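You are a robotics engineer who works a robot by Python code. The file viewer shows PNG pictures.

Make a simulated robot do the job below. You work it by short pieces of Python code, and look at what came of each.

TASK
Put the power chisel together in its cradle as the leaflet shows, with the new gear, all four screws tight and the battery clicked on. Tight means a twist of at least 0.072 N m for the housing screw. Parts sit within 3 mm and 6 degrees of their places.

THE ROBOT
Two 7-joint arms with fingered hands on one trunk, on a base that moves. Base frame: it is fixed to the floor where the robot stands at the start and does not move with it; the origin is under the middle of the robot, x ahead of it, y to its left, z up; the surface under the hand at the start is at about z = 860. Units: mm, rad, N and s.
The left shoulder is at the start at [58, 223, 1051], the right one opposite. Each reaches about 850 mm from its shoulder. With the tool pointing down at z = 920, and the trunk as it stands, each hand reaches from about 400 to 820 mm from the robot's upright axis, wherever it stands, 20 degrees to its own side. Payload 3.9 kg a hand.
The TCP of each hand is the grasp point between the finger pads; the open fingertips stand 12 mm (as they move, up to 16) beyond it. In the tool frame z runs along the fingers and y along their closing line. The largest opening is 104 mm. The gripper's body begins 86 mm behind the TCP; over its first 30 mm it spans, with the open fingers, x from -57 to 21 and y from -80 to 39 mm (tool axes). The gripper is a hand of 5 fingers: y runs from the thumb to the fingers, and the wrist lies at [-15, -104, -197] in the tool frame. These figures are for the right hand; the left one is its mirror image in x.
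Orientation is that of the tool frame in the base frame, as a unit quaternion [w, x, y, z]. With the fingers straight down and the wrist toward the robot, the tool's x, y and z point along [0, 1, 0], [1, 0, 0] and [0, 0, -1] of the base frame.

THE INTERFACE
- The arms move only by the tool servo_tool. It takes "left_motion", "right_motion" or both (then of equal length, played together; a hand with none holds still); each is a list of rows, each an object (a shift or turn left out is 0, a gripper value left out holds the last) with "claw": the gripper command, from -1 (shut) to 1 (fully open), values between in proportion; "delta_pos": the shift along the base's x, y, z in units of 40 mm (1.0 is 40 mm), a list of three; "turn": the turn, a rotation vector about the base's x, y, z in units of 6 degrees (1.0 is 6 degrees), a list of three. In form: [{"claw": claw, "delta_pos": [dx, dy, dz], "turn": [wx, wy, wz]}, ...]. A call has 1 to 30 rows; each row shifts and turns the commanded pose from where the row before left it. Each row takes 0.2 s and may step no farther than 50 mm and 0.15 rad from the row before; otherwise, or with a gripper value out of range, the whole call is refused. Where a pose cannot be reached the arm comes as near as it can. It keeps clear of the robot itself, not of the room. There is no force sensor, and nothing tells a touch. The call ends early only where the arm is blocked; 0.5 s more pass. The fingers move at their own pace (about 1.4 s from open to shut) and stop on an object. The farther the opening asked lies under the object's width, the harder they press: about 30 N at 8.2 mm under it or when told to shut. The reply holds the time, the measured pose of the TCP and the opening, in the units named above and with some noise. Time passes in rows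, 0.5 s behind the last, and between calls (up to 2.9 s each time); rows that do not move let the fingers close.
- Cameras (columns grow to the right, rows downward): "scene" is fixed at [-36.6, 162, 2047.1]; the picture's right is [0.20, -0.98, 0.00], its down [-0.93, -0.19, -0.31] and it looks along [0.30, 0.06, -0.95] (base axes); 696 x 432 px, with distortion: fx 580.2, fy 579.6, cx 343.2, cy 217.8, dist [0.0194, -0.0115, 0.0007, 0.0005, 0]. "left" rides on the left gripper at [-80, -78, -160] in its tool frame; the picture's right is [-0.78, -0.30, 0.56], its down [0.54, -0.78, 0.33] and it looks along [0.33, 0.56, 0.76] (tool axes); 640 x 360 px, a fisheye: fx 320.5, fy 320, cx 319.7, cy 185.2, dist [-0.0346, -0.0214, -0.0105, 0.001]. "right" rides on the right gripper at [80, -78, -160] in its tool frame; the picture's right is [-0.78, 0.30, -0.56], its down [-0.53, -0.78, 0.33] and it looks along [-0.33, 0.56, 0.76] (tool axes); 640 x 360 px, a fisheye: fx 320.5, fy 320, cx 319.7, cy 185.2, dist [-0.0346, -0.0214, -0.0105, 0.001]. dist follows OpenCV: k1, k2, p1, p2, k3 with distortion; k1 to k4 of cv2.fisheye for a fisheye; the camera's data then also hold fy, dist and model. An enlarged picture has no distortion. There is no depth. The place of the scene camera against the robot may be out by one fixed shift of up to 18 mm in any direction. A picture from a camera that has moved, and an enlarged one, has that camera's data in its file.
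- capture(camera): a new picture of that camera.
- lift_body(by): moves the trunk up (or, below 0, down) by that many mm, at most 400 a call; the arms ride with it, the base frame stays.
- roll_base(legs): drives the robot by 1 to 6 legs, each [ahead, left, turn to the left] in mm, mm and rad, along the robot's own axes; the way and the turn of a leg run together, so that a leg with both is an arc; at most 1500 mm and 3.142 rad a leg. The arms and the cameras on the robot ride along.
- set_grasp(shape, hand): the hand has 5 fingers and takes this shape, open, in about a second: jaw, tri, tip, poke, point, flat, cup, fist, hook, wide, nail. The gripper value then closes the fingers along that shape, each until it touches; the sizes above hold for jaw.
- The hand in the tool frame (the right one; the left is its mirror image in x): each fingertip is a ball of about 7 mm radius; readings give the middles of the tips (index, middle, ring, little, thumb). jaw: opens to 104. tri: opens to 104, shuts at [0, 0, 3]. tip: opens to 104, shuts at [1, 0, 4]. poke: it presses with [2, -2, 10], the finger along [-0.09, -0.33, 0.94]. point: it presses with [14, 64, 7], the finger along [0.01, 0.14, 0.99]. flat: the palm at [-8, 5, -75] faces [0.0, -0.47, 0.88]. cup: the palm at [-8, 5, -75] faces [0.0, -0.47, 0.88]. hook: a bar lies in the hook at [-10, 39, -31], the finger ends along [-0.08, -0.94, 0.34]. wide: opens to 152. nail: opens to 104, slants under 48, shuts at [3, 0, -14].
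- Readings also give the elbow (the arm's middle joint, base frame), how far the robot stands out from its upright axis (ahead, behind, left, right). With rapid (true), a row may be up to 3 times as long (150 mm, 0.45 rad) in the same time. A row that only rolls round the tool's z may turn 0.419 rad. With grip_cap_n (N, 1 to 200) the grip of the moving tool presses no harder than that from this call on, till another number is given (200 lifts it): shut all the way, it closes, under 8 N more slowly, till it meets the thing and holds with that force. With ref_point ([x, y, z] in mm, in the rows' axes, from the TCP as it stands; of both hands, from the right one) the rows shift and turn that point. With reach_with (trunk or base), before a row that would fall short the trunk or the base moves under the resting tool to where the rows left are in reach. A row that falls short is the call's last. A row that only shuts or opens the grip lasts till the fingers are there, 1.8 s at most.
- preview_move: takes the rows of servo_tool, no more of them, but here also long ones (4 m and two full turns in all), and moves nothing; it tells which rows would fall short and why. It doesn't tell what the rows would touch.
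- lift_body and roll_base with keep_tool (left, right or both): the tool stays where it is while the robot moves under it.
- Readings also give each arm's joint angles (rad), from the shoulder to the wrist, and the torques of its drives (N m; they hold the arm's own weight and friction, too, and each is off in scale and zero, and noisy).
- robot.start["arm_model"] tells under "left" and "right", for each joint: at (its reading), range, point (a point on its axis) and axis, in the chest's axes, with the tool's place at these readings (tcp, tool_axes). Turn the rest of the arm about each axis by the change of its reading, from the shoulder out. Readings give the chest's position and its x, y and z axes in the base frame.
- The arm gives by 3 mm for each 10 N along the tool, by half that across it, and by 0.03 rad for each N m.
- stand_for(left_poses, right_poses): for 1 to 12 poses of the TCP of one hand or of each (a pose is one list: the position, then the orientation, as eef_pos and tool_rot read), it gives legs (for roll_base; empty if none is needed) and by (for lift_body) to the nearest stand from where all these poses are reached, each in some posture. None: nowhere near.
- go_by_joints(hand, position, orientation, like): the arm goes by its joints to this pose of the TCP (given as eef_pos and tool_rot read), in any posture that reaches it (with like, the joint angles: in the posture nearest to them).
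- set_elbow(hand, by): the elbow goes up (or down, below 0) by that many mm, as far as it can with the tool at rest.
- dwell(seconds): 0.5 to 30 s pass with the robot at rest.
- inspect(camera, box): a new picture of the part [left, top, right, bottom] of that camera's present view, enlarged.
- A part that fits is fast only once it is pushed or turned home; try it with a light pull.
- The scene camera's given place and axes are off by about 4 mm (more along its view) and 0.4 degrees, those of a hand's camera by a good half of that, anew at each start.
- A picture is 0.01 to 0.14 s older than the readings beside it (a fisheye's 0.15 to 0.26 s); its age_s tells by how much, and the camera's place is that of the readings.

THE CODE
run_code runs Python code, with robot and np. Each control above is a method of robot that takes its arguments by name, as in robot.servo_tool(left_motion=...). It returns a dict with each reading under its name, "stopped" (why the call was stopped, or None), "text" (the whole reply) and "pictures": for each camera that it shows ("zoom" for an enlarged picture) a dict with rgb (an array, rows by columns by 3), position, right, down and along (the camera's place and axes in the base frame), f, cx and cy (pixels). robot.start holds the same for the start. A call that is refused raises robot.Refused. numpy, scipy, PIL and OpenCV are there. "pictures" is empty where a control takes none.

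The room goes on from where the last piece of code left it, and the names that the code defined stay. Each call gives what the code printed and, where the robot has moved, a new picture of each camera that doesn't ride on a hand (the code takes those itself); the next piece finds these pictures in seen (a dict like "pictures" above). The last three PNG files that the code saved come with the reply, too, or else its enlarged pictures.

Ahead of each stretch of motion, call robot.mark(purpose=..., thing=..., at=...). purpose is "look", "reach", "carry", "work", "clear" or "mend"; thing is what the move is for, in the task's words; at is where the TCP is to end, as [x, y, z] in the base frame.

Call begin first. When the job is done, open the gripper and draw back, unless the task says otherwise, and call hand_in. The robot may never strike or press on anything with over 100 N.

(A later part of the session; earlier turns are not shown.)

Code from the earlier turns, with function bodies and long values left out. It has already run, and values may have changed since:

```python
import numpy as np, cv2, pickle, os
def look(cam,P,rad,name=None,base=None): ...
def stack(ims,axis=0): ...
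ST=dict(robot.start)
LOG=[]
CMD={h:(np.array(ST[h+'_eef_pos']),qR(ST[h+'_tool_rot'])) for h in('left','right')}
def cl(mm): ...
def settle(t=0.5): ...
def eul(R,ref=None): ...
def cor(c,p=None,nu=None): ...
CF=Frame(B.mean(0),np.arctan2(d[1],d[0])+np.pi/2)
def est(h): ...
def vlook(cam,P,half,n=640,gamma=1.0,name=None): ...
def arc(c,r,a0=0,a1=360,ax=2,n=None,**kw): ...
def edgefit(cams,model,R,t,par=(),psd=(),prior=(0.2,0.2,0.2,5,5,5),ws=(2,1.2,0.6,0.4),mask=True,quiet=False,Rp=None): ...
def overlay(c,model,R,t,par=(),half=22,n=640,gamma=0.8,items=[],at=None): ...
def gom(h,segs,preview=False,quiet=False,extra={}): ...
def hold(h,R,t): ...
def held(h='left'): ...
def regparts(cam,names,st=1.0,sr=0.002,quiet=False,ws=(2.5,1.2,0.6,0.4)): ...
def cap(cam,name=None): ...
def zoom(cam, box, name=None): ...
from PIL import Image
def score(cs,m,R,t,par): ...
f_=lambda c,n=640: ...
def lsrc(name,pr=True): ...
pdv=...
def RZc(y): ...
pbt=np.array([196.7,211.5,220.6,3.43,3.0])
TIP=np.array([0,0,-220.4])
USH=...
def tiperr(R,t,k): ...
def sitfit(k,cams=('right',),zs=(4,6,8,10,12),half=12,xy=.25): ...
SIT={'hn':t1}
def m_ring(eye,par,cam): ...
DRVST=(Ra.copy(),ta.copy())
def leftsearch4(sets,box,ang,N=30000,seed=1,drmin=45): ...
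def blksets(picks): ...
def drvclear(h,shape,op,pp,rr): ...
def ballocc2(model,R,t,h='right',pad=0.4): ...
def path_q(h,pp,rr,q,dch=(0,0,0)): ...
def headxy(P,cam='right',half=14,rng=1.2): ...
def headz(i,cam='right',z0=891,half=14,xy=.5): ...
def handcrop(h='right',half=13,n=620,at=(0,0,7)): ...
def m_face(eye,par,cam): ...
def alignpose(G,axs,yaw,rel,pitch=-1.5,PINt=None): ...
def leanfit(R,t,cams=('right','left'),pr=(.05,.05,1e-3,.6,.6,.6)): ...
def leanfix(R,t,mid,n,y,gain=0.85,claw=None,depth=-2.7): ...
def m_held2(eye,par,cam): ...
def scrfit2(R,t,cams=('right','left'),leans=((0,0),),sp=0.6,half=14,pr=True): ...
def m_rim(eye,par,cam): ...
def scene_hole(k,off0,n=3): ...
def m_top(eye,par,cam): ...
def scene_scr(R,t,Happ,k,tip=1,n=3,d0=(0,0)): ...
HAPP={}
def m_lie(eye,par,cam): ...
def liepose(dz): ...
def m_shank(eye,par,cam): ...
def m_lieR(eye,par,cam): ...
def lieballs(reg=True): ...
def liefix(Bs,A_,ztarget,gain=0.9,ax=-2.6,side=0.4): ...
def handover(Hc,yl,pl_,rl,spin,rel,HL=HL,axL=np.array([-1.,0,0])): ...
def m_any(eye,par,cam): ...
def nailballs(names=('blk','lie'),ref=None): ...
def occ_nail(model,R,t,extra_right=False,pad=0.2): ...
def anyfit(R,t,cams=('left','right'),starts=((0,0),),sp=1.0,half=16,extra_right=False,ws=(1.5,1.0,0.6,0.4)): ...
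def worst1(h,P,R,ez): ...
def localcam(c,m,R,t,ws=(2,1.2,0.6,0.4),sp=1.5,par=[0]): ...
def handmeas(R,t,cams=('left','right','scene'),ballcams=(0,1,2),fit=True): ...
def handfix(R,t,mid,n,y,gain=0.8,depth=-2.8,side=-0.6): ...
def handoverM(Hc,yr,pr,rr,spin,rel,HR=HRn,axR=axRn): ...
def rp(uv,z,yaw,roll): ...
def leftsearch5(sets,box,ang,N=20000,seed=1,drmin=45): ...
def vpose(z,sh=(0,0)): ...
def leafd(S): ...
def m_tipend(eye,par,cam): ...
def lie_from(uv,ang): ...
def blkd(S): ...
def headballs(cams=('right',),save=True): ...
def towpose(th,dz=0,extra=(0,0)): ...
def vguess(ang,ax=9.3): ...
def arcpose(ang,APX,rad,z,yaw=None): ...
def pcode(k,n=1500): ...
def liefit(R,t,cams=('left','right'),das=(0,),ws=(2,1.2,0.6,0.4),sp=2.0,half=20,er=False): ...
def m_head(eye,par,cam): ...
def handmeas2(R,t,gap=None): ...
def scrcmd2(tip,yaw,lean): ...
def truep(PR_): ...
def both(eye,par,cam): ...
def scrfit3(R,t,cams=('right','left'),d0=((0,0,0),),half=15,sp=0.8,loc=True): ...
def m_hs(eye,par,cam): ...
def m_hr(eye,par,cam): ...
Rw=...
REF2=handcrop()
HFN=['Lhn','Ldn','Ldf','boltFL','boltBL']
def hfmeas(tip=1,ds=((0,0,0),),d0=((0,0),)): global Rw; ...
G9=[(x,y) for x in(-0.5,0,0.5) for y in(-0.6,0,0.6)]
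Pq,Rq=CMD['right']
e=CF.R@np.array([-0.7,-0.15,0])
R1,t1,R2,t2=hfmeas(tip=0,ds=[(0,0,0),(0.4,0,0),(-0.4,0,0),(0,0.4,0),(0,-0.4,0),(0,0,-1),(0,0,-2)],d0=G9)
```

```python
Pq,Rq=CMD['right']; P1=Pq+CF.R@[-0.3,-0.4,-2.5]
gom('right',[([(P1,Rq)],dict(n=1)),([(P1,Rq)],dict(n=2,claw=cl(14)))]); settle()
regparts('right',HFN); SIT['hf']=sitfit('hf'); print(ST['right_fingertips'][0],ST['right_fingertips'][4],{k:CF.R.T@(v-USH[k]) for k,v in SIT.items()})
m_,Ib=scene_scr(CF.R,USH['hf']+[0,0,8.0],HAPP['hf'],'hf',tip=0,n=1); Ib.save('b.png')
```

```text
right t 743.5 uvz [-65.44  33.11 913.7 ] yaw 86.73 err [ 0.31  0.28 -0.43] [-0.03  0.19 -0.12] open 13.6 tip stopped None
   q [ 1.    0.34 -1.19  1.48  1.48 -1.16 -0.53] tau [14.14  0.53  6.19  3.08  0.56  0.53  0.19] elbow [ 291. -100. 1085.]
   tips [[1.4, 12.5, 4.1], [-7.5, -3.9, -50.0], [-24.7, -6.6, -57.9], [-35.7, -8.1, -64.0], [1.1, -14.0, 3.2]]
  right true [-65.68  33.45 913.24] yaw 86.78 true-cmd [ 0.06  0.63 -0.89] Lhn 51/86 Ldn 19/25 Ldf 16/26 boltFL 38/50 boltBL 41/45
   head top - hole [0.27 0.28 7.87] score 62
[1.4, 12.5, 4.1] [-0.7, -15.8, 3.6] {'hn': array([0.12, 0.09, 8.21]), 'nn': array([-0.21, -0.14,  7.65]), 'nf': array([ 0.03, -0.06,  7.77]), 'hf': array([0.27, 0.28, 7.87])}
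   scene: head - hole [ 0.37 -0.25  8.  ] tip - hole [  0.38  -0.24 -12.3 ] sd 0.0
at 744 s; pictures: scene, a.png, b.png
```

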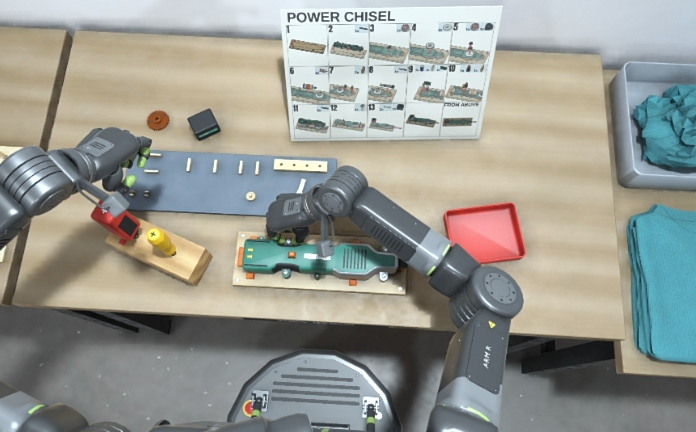

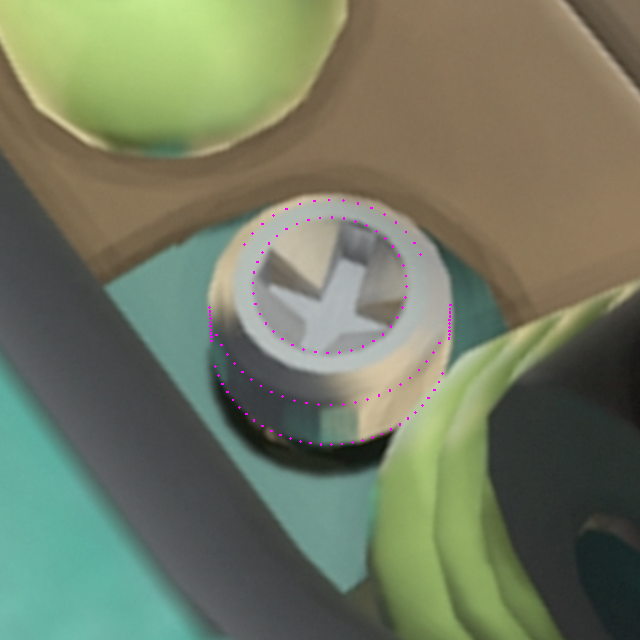

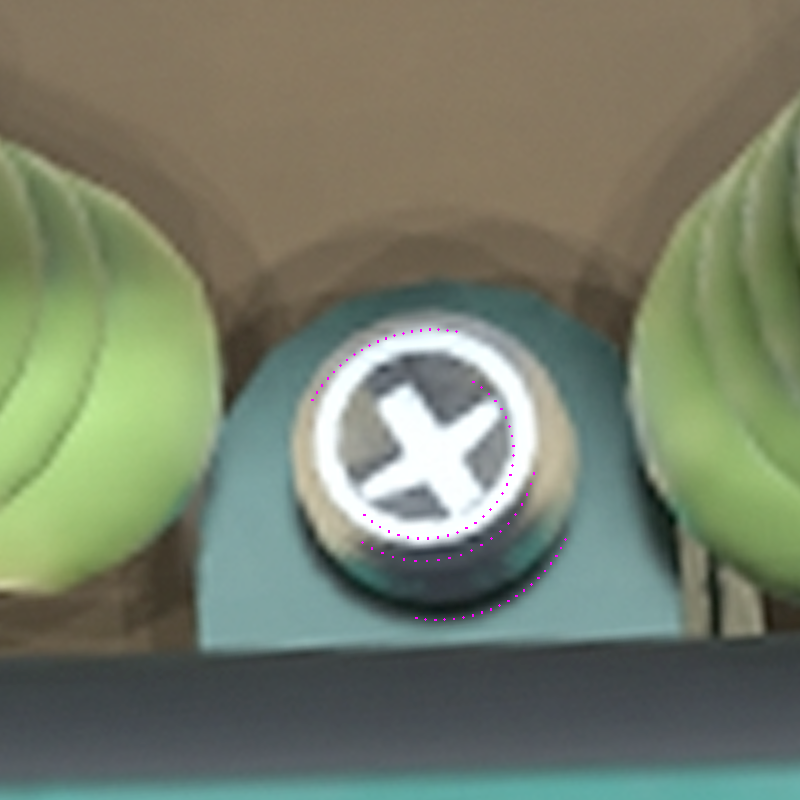

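```python
for n in ['m_drv','m_bit','m_all','drvfit','drvtrack','bitfit','reg','tipmove','drvcmd','bodybit','survey','shape','occl','drvclear','worst1','handmodel']:
    try: _=lsrc(n)
    except Exception as e: print(n,e)
print(pdv,pbt,TIP,CF.l(DRVST[1]),eul(DRVST[0]))
```

```text
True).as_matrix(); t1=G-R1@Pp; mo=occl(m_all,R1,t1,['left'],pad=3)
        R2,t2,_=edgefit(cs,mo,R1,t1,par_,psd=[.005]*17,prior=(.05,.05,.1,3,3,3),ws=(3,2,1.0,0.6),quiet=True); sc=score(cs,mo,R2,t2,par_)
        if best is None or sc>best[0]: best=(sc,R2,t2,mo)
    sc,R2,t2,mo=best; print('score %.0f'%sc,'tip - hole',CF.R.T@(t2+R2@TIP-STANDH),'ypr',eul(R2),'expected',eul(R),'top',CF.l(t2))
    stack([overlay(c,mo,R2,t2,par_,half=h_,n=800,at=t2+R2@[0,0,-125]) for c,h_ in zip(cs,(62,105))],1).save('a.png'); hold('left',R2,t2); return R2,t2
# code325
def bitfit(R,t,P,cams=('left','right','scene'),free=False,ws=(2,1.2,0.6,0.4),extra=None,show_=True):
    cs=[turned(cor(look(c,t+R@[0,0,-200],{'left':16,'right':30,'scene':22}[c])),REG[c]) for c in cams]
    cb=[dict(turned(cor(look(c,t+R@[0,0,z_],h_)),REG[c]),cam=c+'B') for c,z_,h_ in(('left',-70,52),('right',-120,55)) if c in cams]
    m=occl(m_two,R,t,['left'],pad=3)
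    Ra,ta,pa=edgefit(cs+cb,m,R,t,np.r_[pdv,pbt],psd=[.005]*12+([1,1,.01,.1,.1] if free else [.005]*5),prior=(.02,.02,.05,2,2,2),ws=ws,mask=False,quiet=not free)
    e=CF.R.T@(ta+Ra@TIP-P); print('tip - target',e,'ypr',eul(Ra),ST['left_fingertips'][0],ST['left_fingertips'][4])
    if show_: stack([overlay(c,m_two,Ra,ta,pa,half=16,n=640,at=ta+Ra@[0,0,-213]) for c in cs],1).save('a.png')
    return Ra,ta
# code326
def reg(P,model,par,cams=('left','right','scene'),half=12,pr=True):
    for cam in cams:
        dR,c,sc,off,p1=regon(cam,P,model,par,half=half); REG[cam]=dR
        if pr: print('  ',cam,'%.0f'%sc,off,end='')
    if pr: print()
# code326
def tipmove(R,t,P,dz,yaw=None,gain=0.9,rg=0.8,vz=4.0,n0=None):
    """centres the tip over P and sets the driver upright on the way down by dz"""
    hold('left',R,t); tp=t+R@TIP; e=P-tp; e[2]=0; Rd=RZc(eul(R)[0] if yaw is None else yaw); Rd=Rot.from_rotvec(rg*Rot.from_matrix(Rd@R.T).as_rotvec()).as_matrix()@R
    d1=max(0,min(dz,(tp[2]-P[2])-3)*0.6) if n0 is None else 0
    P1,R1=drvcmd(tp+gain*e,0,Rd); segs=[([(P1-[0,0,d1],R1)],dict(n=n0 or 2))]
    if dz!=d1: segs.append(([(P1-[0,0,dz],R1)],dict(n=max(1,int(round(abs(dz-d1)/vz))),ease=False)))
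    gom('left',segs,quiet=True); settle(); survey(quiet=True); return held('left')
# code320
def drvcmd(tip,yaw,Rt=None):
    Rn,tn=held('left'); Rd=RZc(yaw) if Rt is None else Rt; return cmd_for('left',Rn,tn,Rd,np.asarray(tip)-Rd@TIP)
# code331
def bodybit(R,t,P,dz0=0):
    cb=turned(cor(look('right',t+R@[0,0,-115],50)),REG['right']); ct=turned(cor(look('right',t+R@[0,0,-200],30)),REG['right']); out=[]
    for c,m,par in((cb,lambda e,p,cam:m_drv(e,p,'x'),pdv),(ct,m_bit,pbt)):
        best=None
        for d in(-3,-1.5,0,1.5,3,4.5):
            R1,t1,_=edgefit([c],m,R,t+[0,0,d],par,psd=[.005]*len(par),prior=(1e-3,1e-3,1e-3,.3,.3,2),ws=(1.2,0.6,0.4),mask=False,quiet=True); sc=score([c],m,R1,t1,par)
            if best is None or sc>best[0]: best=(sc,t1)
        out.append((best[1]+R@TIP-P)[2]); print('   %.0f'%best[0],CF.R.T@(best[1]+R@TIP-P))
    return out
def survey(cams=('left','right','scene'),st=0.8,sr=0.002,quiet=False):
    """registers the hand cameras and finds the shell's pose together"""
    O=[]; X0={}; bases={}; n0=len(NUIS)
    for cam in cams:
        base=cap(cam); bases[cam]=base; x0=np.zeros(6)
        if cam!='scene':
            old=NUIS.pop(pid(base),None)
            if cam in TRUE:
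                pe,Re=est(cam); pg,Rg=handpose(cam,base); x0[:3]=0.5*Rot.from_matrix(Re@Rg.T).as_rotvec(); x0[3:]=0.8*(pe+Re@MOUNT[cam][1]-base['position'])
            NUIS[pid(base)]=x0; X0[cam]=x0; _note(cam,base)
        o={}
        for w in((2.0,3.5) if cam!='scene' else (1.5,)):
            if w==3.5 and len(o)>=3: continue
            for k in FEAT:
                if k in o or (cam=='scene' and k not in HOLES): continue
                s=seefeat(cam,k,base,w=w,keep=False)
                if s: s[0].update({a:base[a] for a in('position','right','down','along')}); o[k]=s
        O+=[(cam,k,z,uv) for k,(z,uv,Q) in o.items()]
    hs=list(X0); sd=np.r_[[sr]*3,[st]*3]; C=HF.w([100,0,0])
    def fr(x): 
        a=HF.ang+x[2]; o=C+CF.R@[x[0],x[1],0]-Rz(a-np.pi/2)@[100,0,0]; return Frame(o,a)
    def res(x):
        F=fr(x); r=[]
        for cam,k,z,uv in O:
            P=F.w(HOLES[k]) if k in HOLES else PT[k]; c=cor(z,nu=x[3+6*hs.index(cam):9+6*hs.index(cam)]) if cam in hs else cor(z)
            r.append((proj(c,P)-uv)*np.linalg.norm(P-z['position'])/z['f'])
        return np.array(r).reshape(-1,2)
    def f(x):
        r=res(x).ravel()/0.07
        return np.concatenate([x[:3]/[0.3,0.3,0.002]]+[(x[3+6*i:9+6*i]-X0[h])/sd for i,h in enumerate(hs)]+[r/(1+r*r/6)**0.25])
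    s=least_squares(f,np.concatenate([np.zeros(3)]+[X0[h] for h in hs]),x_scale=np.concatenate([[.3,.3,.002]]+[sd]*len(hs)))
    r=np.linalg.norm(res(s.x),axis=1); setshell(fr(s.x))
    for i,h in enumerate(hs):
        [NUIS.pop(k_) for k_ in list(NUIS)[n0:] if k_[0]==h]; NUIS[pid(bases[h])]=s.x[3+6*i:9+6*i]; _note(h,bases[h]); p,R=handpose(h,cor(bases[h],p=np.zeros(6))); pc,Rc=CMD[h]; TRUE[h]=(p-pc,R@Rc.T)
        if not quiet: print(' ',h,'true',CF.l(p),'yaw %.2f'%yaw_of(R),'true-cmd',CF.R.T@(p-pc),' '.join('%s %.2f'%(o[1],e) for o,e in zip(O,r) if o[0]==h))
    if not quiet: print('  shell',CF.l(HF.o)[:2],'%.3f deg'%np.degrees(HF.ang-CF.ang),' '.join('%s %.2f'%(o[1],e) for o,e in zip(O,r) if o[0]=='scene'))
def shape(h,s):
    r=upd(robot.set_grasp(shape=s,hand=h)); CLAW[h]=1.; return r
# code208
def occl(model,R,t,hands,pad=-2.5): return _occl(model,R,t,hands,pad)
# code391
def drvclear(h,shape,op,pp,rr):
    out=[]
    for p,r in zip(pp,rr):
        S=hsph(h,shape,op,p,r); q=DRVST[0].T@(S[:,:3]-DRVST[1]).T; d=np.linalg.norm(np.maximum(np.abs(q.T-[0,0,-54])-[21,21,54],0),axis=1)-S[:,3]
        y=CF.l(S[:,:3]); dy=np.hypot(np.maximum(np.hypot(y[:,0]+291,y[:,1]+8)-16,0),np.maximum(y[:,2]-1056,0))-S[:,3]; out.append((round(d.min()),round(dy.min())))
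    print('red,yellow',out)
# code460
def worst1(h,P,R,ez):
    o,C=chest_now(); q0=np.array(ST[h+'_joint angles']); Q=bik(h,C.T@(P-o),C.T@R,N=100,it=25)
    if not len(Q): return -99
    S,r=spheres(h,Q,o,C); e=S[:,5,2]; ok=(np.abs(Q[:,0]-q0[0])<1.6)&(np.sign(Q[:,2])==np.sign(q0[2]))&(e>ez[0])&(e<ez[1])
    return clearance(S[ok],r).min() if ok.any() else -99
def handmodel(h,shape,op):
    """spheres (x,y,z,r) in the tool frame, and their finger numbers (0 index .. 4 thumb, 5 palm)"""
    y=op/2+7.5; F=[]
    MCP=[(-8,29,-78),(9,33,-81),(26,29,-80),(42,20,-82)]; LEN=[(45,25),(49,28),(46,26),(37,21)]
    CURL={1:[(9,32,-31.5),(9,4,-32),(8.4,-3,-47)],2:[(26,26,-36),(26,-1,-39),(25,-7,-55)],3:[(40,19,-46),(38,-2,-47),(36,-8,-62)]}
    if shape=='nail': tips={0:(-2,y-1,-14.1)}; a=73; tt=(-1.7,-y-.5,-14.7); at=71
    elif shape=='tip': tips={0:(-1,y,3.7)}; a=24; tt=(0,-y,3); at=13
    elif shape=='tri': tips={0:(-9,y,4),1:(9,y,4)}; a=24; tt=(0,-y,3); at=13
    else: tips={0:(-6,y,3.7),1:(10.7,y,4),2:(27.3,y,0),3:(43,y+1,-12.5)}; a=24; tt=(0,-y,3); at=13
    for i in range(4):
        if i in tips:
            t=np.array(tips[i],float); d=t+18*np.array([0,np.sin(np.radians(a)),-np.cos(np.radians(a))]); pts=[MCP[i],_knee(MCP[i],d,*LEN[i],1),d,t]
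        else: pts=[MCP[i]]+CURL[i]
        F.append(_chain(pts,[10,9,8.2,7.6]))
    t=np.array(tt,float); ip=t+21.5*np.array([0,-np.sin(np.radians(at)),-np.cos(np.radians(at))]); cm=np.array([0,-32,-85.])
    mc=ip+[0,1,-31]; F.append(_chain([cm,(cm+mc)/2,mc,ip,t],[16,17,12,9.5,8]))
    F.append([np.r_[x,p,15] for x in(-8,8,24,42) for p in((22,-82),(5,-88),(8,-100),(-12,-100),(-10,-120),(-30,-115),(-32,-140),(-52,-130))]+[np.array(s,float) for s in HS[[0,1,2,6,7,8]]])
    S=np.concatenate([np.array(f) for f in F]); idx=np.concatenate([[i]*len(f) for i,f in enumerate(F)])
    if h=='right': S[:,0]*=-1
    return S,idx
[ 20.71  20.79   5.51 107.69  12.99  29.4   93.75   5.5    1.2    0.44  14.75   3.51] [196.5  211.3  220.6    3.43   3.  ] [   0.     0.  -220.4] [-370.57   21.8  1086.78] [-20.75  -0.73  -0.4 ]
at 744 s; pictures: none, as the robot has not moved
```

```python
for n in ['m_drv','m_bit','m_all','m_two','drvfit','regon','turned']:
    try: _=lsrc(n)
    except Exception as e: print(n,e)
for k in range(312,333): pcode(k,520)
```

```text
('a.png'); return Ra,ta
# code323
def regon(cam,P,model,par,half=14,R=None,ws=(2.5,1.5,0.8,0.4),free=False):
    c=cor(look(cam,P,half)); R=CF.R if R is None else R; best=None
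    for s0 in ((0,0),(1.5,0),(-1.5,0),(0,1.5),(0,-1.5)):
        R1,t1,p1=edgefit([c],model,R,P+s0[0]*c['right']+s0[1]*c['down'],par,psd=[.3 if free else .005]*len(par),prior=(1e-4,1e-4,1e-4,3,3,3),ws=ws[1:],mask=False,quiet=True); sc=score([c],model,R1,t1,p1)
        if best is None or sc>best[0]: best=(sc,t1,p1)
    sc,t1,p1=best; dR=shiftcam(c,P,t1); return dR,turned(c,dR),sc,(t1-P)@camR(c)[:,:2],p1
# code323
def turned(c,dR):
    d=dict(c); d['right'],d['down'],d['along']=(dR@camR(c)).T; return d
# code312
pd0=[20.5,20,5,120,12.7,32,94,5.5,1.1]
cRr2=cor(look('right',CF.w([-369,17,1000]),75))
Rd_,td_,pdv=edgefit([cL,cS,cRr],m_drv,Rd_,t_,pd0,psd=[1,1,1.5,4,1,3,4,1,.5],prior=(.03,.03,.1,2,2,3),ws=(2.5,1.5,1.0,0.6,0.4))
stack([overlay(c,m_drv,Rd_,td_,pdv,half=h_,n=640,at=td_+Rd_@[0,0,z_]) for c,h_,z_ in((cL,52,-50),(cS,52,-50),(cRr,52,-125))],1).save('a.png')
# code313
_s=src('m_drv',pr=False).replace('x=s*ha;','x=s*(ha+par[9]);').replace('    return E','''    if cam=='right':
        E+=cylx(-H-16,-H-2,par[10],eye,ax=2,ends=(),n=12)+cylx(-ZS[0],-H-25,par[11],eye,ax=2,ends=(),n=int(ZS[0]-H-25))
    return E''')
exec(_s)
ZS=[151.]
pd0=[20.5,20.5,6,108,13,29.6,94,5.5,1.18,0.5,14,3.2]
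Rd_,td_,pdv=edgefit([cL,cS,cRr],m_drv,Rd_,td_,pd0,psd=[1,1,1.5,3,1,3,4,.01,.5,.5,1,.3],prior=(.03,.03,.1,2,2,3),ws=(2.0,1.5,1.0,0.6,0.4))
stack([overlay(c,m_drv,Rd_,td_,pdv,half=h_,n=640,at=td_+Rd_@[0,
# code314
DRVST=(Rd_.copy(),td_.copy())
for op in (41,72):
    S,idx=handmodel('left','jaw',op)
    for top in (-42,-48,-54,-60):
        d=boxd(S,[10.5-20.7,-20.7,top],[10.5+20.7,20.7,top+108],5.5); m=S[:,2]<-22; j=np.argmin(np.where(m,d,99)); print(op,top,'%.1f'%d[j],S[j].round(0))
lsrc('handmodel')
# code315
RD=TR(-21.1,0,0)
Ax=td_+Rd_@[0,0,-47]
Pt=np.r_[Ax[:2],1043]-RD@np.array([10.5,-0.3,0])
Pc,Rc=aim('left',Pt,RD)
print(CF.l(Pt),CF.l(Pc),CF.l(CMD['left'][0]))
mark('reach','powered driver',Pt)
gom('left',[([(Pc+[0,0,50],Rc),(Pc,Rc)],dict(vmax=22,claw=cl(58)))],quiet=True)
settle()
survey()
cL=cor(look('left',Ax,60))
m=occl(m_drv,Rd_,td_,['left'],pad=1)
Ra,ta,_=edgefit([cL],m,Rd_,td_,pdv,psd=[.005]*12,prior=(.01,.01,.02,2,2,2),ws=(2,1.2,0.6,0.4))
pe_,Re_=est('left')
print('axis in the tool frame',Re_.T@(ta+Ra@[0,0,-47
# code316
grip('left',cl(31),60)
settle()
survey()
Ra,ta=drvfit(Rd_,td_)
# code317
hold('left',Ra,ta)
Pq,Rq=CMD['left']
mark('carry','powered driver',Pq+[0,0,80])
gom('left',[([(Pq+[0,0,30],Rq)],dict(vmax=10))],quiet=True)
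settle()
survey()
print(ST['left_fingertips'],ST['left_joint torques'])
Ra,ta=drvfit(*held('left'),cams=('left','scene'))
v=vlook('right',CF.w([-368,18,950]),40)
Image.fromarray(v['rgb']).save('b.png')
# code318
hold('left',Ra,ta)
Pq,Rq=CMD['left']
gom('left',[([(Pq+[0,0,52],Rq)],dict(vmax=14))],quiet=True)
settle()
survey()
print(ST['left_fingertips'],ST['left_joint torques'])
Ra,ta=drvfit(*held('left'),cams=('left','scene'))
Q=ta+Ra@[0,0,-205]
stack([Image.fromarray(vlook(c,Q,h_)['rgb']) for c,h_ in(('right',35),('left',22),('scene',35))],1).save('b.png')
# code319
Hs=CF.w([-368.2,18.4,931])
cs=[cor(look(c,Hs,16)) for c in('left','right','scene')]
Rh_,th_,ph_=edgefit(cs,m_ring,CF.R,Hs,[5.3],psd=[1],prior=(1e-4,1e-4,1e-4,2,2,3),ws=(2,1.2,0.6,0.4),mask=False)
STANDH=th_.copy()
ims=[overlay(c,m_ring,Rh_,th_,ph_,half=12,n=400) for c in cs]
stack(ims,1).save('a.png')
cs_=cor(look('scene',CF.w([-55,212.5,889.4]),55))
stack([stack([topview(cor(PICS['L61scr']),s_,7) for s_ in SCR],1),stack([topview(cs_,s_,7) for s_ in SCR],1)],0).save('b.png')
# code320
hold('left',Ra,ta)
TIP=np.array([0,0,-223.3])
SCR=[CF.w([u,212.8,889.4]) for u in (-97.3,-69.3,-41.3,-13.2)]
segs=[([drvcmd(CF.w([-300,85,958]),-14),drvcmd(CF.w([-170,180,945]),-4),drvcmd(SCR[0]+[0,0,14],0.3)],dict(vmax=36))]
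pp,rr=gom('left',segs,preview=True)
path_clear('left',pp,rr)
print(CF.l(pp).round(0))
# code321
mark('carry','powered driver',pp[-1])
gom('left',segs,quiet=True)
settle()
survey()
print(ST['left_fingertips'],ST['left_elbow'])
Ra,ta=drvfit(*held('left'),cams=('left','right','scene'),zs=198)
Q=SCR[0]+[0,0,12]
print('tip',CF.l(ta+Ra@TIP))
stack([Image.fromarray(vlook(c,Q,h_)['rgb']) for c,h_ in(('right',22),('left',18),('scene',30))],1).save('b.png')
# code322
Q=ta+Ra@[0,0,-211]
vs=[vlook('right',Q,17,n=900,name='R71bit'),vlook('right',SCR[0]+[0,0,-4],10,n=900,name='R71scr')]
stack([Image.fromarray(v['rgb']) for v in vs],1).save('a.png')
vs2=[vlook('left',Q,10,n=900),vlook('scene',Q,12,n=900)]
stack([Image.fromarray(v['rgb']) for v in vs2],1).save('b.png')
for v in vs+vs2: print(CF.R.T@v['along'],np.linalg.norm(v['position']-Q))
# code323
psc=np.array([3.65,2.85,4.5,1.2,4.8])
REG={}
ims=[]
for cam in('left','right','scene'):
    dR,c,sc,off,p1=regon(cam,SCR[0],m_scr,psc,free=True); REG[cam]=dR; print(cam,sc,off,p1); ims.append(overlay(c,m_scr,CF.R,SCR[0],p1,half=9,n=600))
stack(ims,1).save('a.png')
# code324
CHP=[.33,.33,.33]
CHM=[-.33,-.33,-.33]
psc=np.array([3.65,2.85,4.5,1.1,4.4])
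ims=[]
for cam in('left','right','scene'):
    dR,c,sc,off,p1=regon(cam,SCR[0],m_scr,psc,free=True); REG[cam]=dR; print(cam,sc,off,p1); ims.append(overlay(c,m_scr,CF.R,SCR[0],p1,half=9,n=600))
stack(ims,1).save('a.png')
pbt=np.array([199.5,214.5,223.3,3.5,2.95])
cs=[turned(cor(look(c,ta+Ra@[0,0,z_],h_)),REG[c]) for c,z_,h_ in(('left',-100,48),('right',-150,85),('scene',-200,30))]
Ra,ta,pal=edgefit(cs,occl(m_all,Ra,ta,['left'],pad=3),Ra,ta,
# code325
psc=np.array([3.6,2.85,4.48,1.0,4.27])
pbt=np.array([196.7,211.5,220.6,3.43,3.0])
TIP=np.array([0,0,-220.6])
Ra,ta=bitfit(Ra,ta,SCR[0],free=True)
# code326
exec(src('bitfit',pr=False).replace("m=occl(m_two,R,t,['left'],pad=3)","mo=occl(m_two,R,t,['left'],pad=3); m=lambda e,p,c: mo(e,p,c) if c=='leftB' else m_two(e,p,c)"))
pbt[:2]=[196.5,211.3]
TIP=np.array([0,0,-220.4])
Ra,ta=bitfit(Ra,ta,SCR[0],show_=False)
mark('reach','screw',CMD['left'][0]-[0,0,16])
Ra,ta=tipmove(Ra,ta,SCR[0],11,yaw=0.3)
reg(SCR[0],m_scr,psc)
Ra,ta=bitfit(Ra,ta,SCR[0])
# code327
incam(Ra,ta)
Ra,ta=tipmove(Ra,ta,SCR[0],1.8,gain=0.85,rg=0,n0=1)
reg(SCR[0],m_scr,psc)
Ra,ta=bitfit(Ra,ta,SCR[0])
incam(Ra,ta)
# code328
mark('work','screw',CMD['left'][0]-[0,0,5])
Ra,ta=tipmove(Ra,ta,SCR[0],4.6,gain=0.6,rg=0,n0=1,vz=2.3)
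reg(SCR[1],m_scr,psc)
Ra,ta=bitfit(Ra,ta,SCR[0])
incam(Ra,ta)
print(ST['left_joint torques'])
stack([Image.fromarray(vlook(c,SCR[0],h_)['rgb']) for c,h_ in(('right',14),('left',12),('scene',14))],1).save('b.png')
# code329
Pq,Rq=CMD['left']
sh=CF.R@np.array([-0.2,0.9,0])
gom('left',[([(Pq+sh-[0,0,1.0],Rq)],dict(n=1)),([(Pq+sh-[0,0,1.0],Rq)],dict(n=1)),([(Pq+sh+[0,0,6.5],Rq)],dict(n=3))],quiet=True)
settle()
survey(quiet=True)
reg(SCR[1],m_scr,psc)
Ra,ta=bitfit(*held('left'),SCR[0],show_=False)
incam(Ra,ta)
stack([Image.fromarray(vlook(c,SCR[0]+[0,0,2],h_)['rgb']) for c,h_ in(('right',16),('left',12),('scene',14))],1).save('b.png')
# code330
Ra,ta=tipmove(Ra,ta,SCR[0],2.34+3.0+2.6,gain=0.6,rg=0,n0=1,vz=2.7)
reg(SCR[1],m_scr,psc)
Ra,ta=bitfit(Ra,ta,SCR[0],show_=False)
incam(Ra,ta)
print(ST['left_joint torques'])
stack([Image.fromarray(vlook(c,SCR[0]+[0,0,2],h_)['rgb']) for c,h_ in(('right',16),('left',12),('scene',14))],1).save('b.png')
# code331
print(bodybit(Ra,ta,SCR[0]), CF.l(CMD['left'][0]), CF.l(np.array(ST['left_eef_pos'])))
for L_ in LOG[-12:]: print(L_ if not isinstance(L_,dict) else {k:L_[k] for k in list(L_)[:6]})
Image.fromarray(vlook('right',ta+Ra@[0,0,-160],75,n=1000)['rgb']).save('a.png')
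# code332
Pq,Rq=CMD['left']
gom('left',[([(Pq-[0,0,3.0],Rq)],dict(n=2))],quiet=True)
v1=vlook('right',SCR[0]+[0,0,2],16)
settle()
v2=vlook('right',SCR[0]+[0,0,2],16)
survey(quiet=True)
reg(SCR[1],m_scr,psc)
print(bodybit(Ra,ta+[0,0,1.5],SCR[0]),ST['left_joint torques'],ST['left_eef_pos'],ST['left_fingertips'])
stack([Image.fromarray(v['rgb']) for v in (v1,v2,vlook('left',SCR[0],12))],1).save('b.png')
at 744 s; pictures: none, as the robot has not moved
```

```python
z=zoom('scene',[290,105,375,142]); Image.fromarray(z['rgb']).resize((1400,int(1400*z['rgb'].shape[0]/z['rgb'].shape[1])),Image.LANCZOS).save('a.png')
z2=zoom('scene',[365,100,480,142]); Image.fromarray(z2['rgb']).resize((1500,int(1500*z2['rgb'].shape[0]/z2['rgb'].shape[1])),Image.LANCZOS).save('b.png')
Rd_,td_=DRVST; bl=cap('left')
stack([f_(bl,500),Image.fromarray(vlook('scene',td_-[0,0,60],75,n=500)['rgb']),Image.fromarray(vlook('right',td_-[0,0,150],75,n=500)['rgb'])],1).save('c.png')
```

```text
at 744 s; pictures: a.png, b.png, c.png
```

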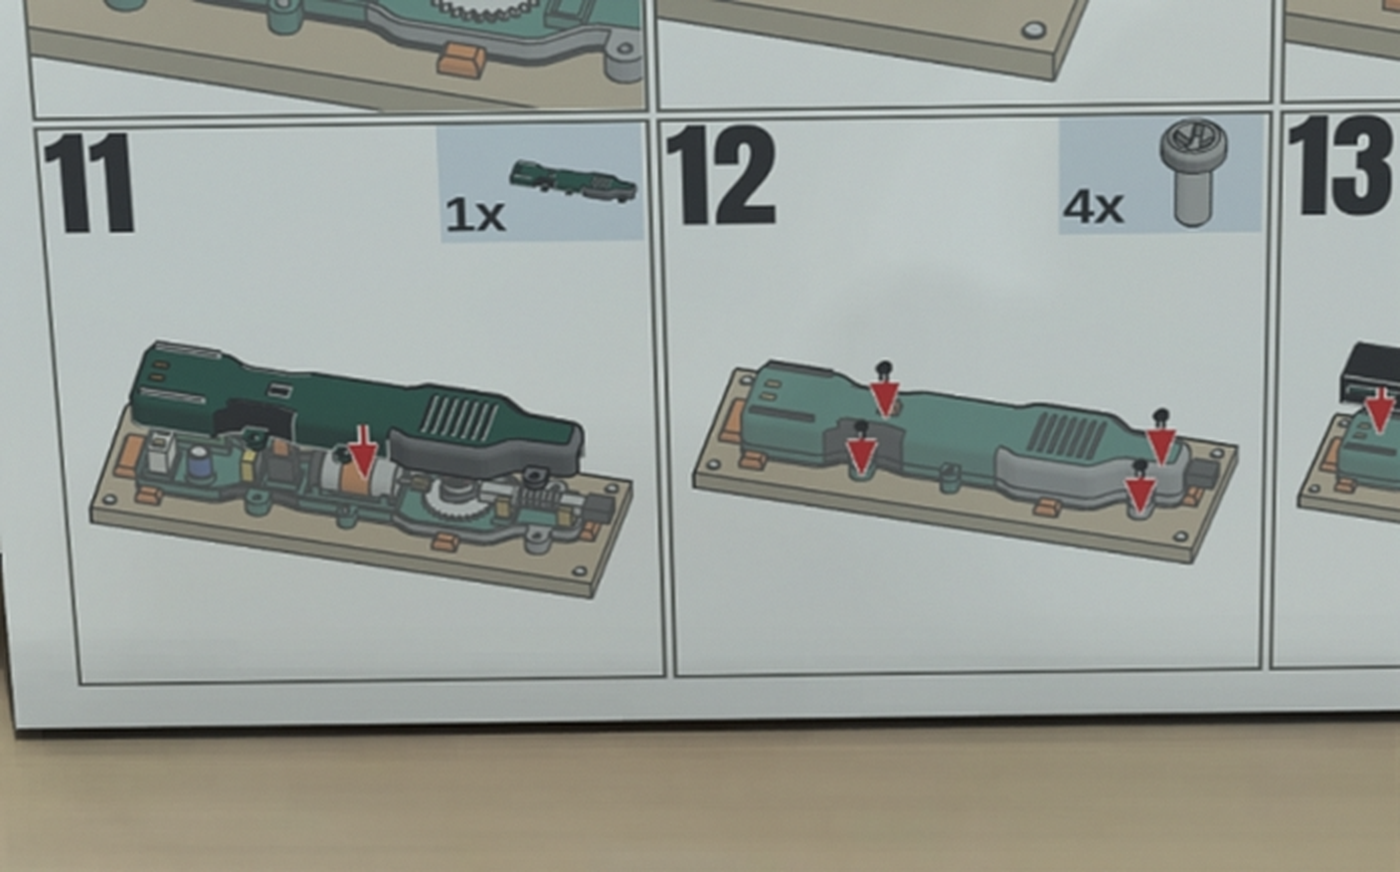

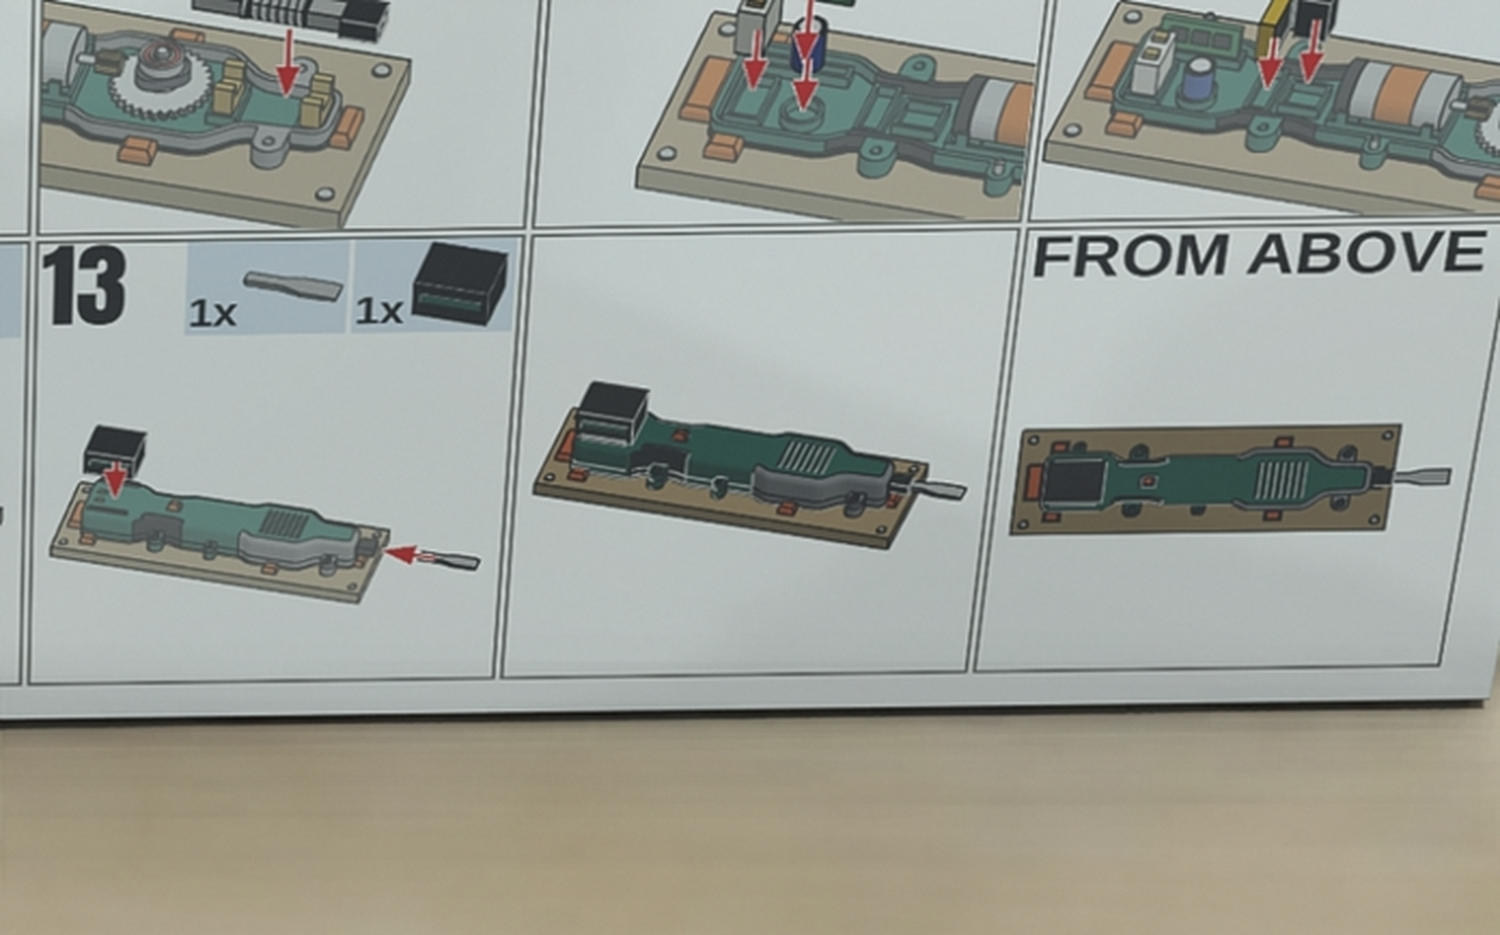

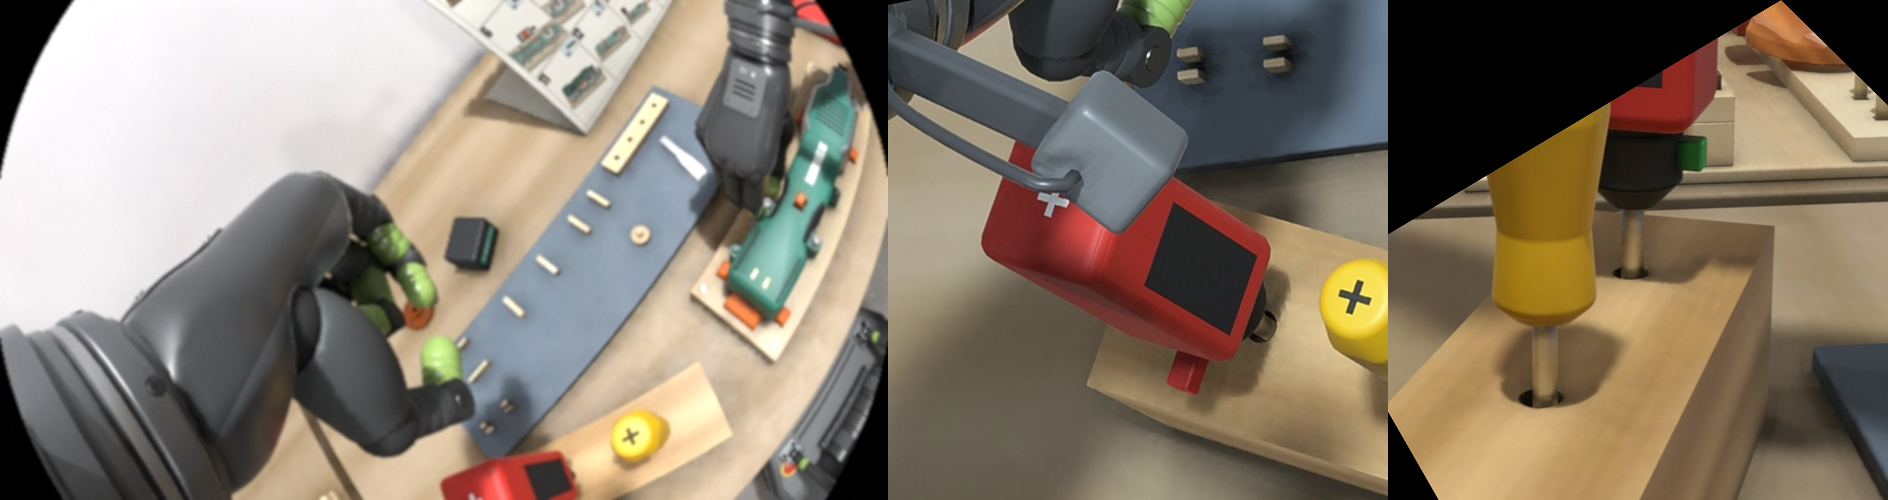

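```python
print(list(LOG[-1].keys())); last=None
for L_ in LOG:
    for h in('left','right'):
        sh=L_.get(h+'_shape')
        if sh=='tri' or (sh=='jaw' and h=='left' and 28<L_[h+'_opening']<46):
            key=(h,sh,round(L_[h+'_opening']/4))
            if key!=last: print(L_['time'],h,sh,L_[h+'_opening'],L_[h+'_fingertips'])
            last=key
```

```text
3.0]]
97.2 right tri 73.2 [[8.9, 42.6, 3.4], [-9.0, 43.1, 3.2], [-25.1, -6.7, -54.9], [-35.7, -7.9, -62.3], [-0.1, -43.6, 3.7]]
98.2 left tri 41.4 [[-8.8, 28.1, 4.3], [9.0, 27.0, 4.4], [24.9, -6.6, -64.9], [37.7, -5.6, -70.7], [-0.2, -29.7, 3.0]]
98.2 right tri 73.2 [[8.9, 42.6, 3.4], [-9.0, 43.1, 3.2], [-25.1, -6.7, -54.9], [-35.7, -7.9, -62.3], [-0.1, -43.6, 3.7]]
102.3 left tri 42.3 [[-9.6, 29.5, 4.7], [7.9, 26.7, 3.2], [25.1, -3.5, -65.9], [37.7, -5.6, -70.7], [-0.7, -30.5, 3.6]]
102.3 right tri 73.2 [[8.9, 42.6, 3.4], [-9.0, 43.1, 3.2], [-25.1, -6.7, -54.9], [-35.7, -7.9, -62.3], [-0.1, -43.6, 3.7]]
102.8 left tri 42.5 [[-9.6, 29.5, 4.7], [7.9, 26.7, 3.2], [25.1, -3.5, -65.9], [37.7, -5.6, -70.7], [-0.7, -30.5, 3.6]]
102.8 right tri 73.2 [[8.9, 42.6, 3.4], [-9.0, 43.1, 3.2], [-25.1, -6.7, -54.9], [-35.7, -7.9, -62.3], [-0.1, -43.6, 3.7]]
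103.8 left tri 41.8 [[-9.3, 28.4, 3.8], [8.5, 26.6, 2.9], [25.1, -3.5, -65.9], [37.7, -5.6, -70.7], [1.2, -30.4, 3.6]]
103.8 right tri 73.2 [[8.9, 42.6, 3.4], [-9.0, 43.1, 3.2], [-25.1, -6.7, -54.9], [-35.7, -7.9, -62.3], [-0.1, -43.6, 3.7]]
104.3 left tri 41.8 [[-9.3, 28.4, 3.8], [8.5, 26.6, 2.9], [25.1, -3.5, -65.9], [37.7, -5.6, -70.7], [1.2, -30.4, 3.6]]
104.3 right tri 73.2 [[8.9, 42.6, 3.4], [-9.0, 43.1, 3.2], [-25.1, -6.7, -54.9], [-35.7, -7.9, -62.3], [-0.1, -43.6, 3.7]]
105.6 left tri 42.3 [[-9.0, 28.9, 4.4], [8.5, 26.6, 2.9], [25.1, -3.5, -65.9], [37.7, -5.6, -70.7], [-0.4, -29.6, 3.6]]
105.6 right tri 73.2 [[8.9, 42.6, 3.4], [-9.0, 43.1, 3.2], [-25.1, -6.7, -54.9], [-35.7, -7.9, -62.3], [-0.1, -43.6, 3.7]]
106.1 left tri 42.3 [[-9.0, 28.9, 4.4], [8.5, 26.6, 2.9], [25.1, -3.5, -65.9], [37.7, -5.6, -70.7], [-0.4, -29.6, 3.6]]
106.1 right tri 73.2 [[8.9, 42.6, 3.4], [-9.0, 43.1, 3.2], [-25.1, -6.7, -54.9], [-35.7, -7.9, -62.3], [-0.1, -43.6, 3.7]]
107.5 left tri 42.5 [[-9.0, 28.9, 4.4], [8.5, 26.6, 2.9], [25.1, -3.5, -65.9], [37.7, -5.6, -70.7], [0.2, -29.8, 3.4]]
107.5 right tri 73.2 [[8.9, 42.6, 3.4], [-9.0, 43.1, 3.2], [-25.1, -6.7, -54.9], [-35.7, -7.9, -62.3], [-0.1, -43.6, 3.7]]
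109.0 left tri 59.4 [[-9.3, 36.8, 4.2], [8.4, 37.2, 3.7], [25.7, -6.6, -56.4], [35.9, -7.3, -61.6], [-0.1, -38.4, 2.5]]
109.0 right tri 73.2 [[8.9, 42.6, 3.4], [-9.0, 43.1, 3.2], [-25.1, -6.7, -54.9], [-35.7, -7.9, -62.3], [-0.1, -43.6, 3.7]]
109.5 left tri 59.4 [[-9.3, 36.8, 4.2], [8.4, 37.2, 3.7], [25.7, -6.6, -56.4], [35.9, -7.3, -61.6], [-0.1, -38.4, 2.5]]
109.5 right tri 73.2 [[8.9, 42.6, 3.4], [-9.0, 43.1, 3.2], [-25.1, -6.7, -54.9], [-35.7, -7.9, -62.3], [-0.1, -43.6, 3.7]]
113.3 left tri 59.5 [[-9.3, 36.8, 4.2], [8.4, 37.2, 3.7], [25.7, -6.6, -56.4], [35.9, -7.3, -61.6], [-0.1, -38.4, 2.5]]
113.3 right tri 73.2 [[8.9, 42.6, 3.4], [-9.0, 43.1, 3.2], [-25.1, -6.7, -54.9], [-35.7, -7.9, -62.3], [-0.1, -43.6, 3.7]]
182.0 left tri 94.6 [[-7.5, 56.5, 2.2], [8.9, 55.0, 3.6], [25.8, -7.1, -54.6], [35.6, -8.3, -62.1], [-0.6, -58.3, 2.0]]
182.0 right tri 73.2 [[8.9, 42.6, 3.4], [-9.0, 43.1, 3.2], [-25.1, -6.7, -54.9], [-35.7, -7.9, -62.3], [-0.1, -43.6, 3.7]]
182.6 left tri 97.3 [[-7.8, 59.2, 2.6], [9.3, 59.0, 4.9], [25.8, -7.1, -54.6], [35.6, -8.3, -62.1], [0.1, -58.7, 2.4]]
182.6 right tri 73.2 [[8.9, 42.6, 3.4], [-9.0, 43.1, 3.2], [-25.1, -6.7, -54.9], [-35.7, -7.9, -62.3], [-0.1, -43.6, 3.7]]
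215.1 left tri 64.0 [[-8.0, 38.4, 4.1], [9.1, 40.1, 3.5], [24.7, -6.9, -58.6], [35.6, -8.3, -64.2], [-0.5, -37.0, 2.9]]
215.1 right tri 73.2 [[8.9, 42.6, 3.4], [-9.0, 43.1, 3.2], [-25.1, -6.7, -54.9], [-35.7, -7.9, -62.3], [-0.1, -43.6, 3.7]]
215.6 left tri 69.1 [[-8.3, 40.9, 3.9], [9.1, 40.2, 3.3], [24.3, -7.5, -55.7], [35.8, -7.6, -62.1], [-0.1, -40.6, 3.2]]
215.6 right tri 73.2 [[8.9, 42.6, 3.4], [-9.0, 43.1, 3.2], [-25.1, -6.7, -54.9], [-35.7, -7.9, -62.3], [-0.1, -43.6, 3.7]]
217.0 left tri 69.1 [[-8.3, 40.9, 3.9], [9.1, 40.2, 3.3], [24.3, -7.5, -55.7], [35.8, -7.6, -62.1], [-0.1, -40.6, 3.2]]
217.0 right tri 73.2 [[8.9, 42.6, 3.4], [-9.0, 43.1, 3.2], [-25.1, -6.7, -54.9], [-35.7, -7.9, -62.3], [-0.1, -43.6, 3.7]]
218.4 left tri 53.2 [[-7.6, 32.2, 3.9], [8.9, 33.0, 3.8], [24.9, -7.0, -61.8], [36.2, -7.5, -67.4], [0.4, -36.4, 2.7]]
218.4 right tri 73.2 [[8.9, 42.6, 3.4], [-9.0, 43.1, 3.2], [-25.1, -6.7, -54.9], [-35.7, -7.9, -62.3], [-0.1, -43.6, 3.7]]
219.2 left tri 53.2 [[-7.6, 32.2, 3.9], [8.9, 33.0, 3.8], [24.2, -6.2, -64.4], [37.2, -6.0, -69.7], [0.4, -36.4, 2.7]]
219.2 right tri 73.2 [[8.9, 42.6, 3.4], [-9.0, 43.1, 3.2], [-25.1, -6.7, -54.9], [-35.7, -7.9, -62.3], [-0.1, -43.6, 3.7]]
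220.2 left tri 53.1 [[-7.6, 32.2, 3.9], [8.9, 33.0, 3.8], [24.4, -5.0, -65.7], [37.9, -5.8, -69.5], [0.4, -36.4, 2.7]]
220.2 right tri 73.2 [[8.9, 42.6, 3.4], [-9.0, 43.1, 3.2], [-25.1, -6.7, -54.9], [-35.7, -7.9, -62.3], [-0.1, -43.6, 3.7]]
220.7 left tri 53.1 [[-7.6, 32.2, 3.9], [8.9, 33.0, 3.8], [24.4, -5.0, -65.7], [37.9, -5.8, -69.5], [0.4, -36.4, 2.7]]
220.7 right tri 73.2 [[8.9, 42.6, 3.4], [-9.0, 43.1, 3.2], [-25.1, -6.7, -54.9], [-35.7, -7.9, -62.3], [-0.1, -43.6, 3.7]]
225.8 left tri 52.8 [[-9.5, 33.6, 4.1], [7.8, 32.7, 3.7], [25.9, -3.9, -64.8], [37.9, -5.8, -69.5], [0.4, -36.4, 2.7]]
225.8 right tri 73.2 [[8.9, 42.6, 3.4], [-9.0, 43.1, 3.2], [-25.1, -6.7, -54.9], [-35.7, -7.9, -62.3], [-0.1, -43.6, 3.7]]
226.3 left tri 52.8 [[-9.5, 33.6, 4.1], [7.8, 32.7, 3.7], [25.9, -3.9, -64.8], [37.9, -5.8, -69.5], [0.4, -36.4, 2.7]]
226.3 right tri 73.2 [[8.9, 42.6, 3.4], [-9.0, 43.1, 3.2], [-25.1, -6.7, -54.9], [-35.7, -7.9, -62.3], [-0.1, -43.6, 3.7]]
227.7 left tri 52.8 [[-9.5, 33.6, 4.1], [7.8, 32.7, 3.7], [25.9, -3.9, -64.8], [37.9, -5.8, -69.5], [0.4, -36.4, 2.7]]
227.7 right tri 73.2 [[8.9, 42.6, 3.4], [-9.0, 43.1, 3.2], [-25.1, -6.7, -54.9], [-35.7, -7.9, -62.3], [-0.1, -43.6, 3.7]]
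228.2 left tri 53.2 [[-9.5, 33.6, 4.1], [7.8, 32.7, 3.7], [25.9, -3.9, -64.8], [37.9, -5.8, -69.5], [-2.2, -37.1, 2.8]]
228.2 right tri 73.2 [[8.9, 42.6, 3.4], [-9.0, 43.1, 3.2], [-25.1, -6.7, -54.9], [-35.7, -7.9, -62.3], [-0.1, -43.6, 3.7]]
229.5 left tri 53.2 [[-9.5, 33.6, 4.1], [7.8, 32.7, 3.7], [25.9, -3.9, -64.8], [37.9, -5.8, -69.5], [-1.0, -36.2, 3.0]]
229.5 right tri 73.2 [[8.9, 42.6, 3.4], [-9.0, 43.1, 3.2], [-25.1, -6.7, -54.9], [-35.7, -7.9, -62.3], [-0.1, -43.6, 3.7]]
230.0 left tri 53.2 [[-9.5, 33.6, 4.1], [7.8, 32.7, 3.7], [25.9, -3.9, -64.8], [37.9, -5.8, -69.5], [-1.0, -36.2, 3.0]]
230.0 right tri 73.2 [[8.9, 42.6, 3.4], [-9.0, 43.1, 3.2], [-25.1, -6.7, -54.9], [-35.7, -7.9, -62.3], [-0.1, -43.6, 3.7]]
231.0 left tri 53.2 [[-9.5, 33.6, 4.1], [7.8, 32.7, 3.7], [25.9, -3.9, -64.8], [37.9, -5.8, -69.5], [-0.1, -36.8, 3.3]]
231.0 right tri 73.2 [[8.9, 42.6, 3.4], [-9.0, 43.1, 3.2], [-25.1, -6.7, -54.9], [-35.7, -7.9, -62.3], [-0.1, -43.6, 3.7]]
232.5 left tri 65.4 [[-9.1, 39.4, 3.8], [8.5, 39.1, 4.2], [25.3, -6.1, -56.9], [37.3, -7.7, -64.1], [0.2, -41.1, 3.0]]
232.5 right tri 73.2 [[8.9, 42.6, 3.4], [-9.0, 43.1, 3.2], [-25.1, -6.7, -54.9], [-35.7, -7.9, -62.3], [-0.1, -43.6, 3.7]]
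233.0 left tri 65.4 [[-9.1, 39.4, 3.8], [8.5, 39.1, 4.2], [24.8, -7.7, -55.0], [37.4, -8.3, -61.8], [0.2, -41.1, 3.0]]
233.0 right tri 73.2 [[8.9, 42.6, 3.4], [-9.0, 43.1, 3.2], [-25.1, -6.7, -54.9], [-35.7, -7.9, -62.3], [-0.1, -43.6, 3.7]]
235.9 left tri 65.4 [[-9.1, 39.4, 3.8], [8.5, 39.1, 4.2], [24.8, -7.7, -55.0], [36.1, -8.1, -62.0], [0.2, -41.1, 3.0]]
235.9 right tri 73.2 [[8.9, 42.6, 3.4], [-9.0, 43.1, 3.2], [-25.1, -6.7, -54.9], [-35.7, -7.9, -62.3], [-0.1, -43.6, 3.7]]
236.8 left tri 65.4 [[-9.1, 39.4, 3.8], [8.5, 39.1, 4.2], [24.8, -7.7, -55.0], [36.1, -8.1, -62.0], [0.2, -41.1, 3.0]]
445.2 left jaw 45.1 [[-5.7, 31.9, 3.8], [11.1, 33.1, 4.4], [27.7, 31.1, -0.2], [43.0, 30.9, -12.0], [-0.7, -31.5, 3.1]]
478.6 left jaw 33.6 [[-5.8, 26.1, 3.4], [11.1, 26.5, 3.6], [27.4, 25.3, -0.7], [43.4, 23.0, -12.4], [-0.8, -24.9, 2.7]]
479.1 left jaw 35.9 [[-5.8, 26.1, 3.4], [11.3, 25.9, 5.0], [28.3, 24.6, 0.4], [43.4, 23.0, -12.4], [-0.4, -25.8, 2.8]]
534.4 left jaw 32.5 [[-6.2, 22.6, 3.5], [11.0, 23.2, 3.8], [27.2, 24.4, -0.8], [43.0, 20.9, -11.9], [-0.6, -24.8, 2.8]]
at 744 s; pictures: none, as the robot has not moved
```

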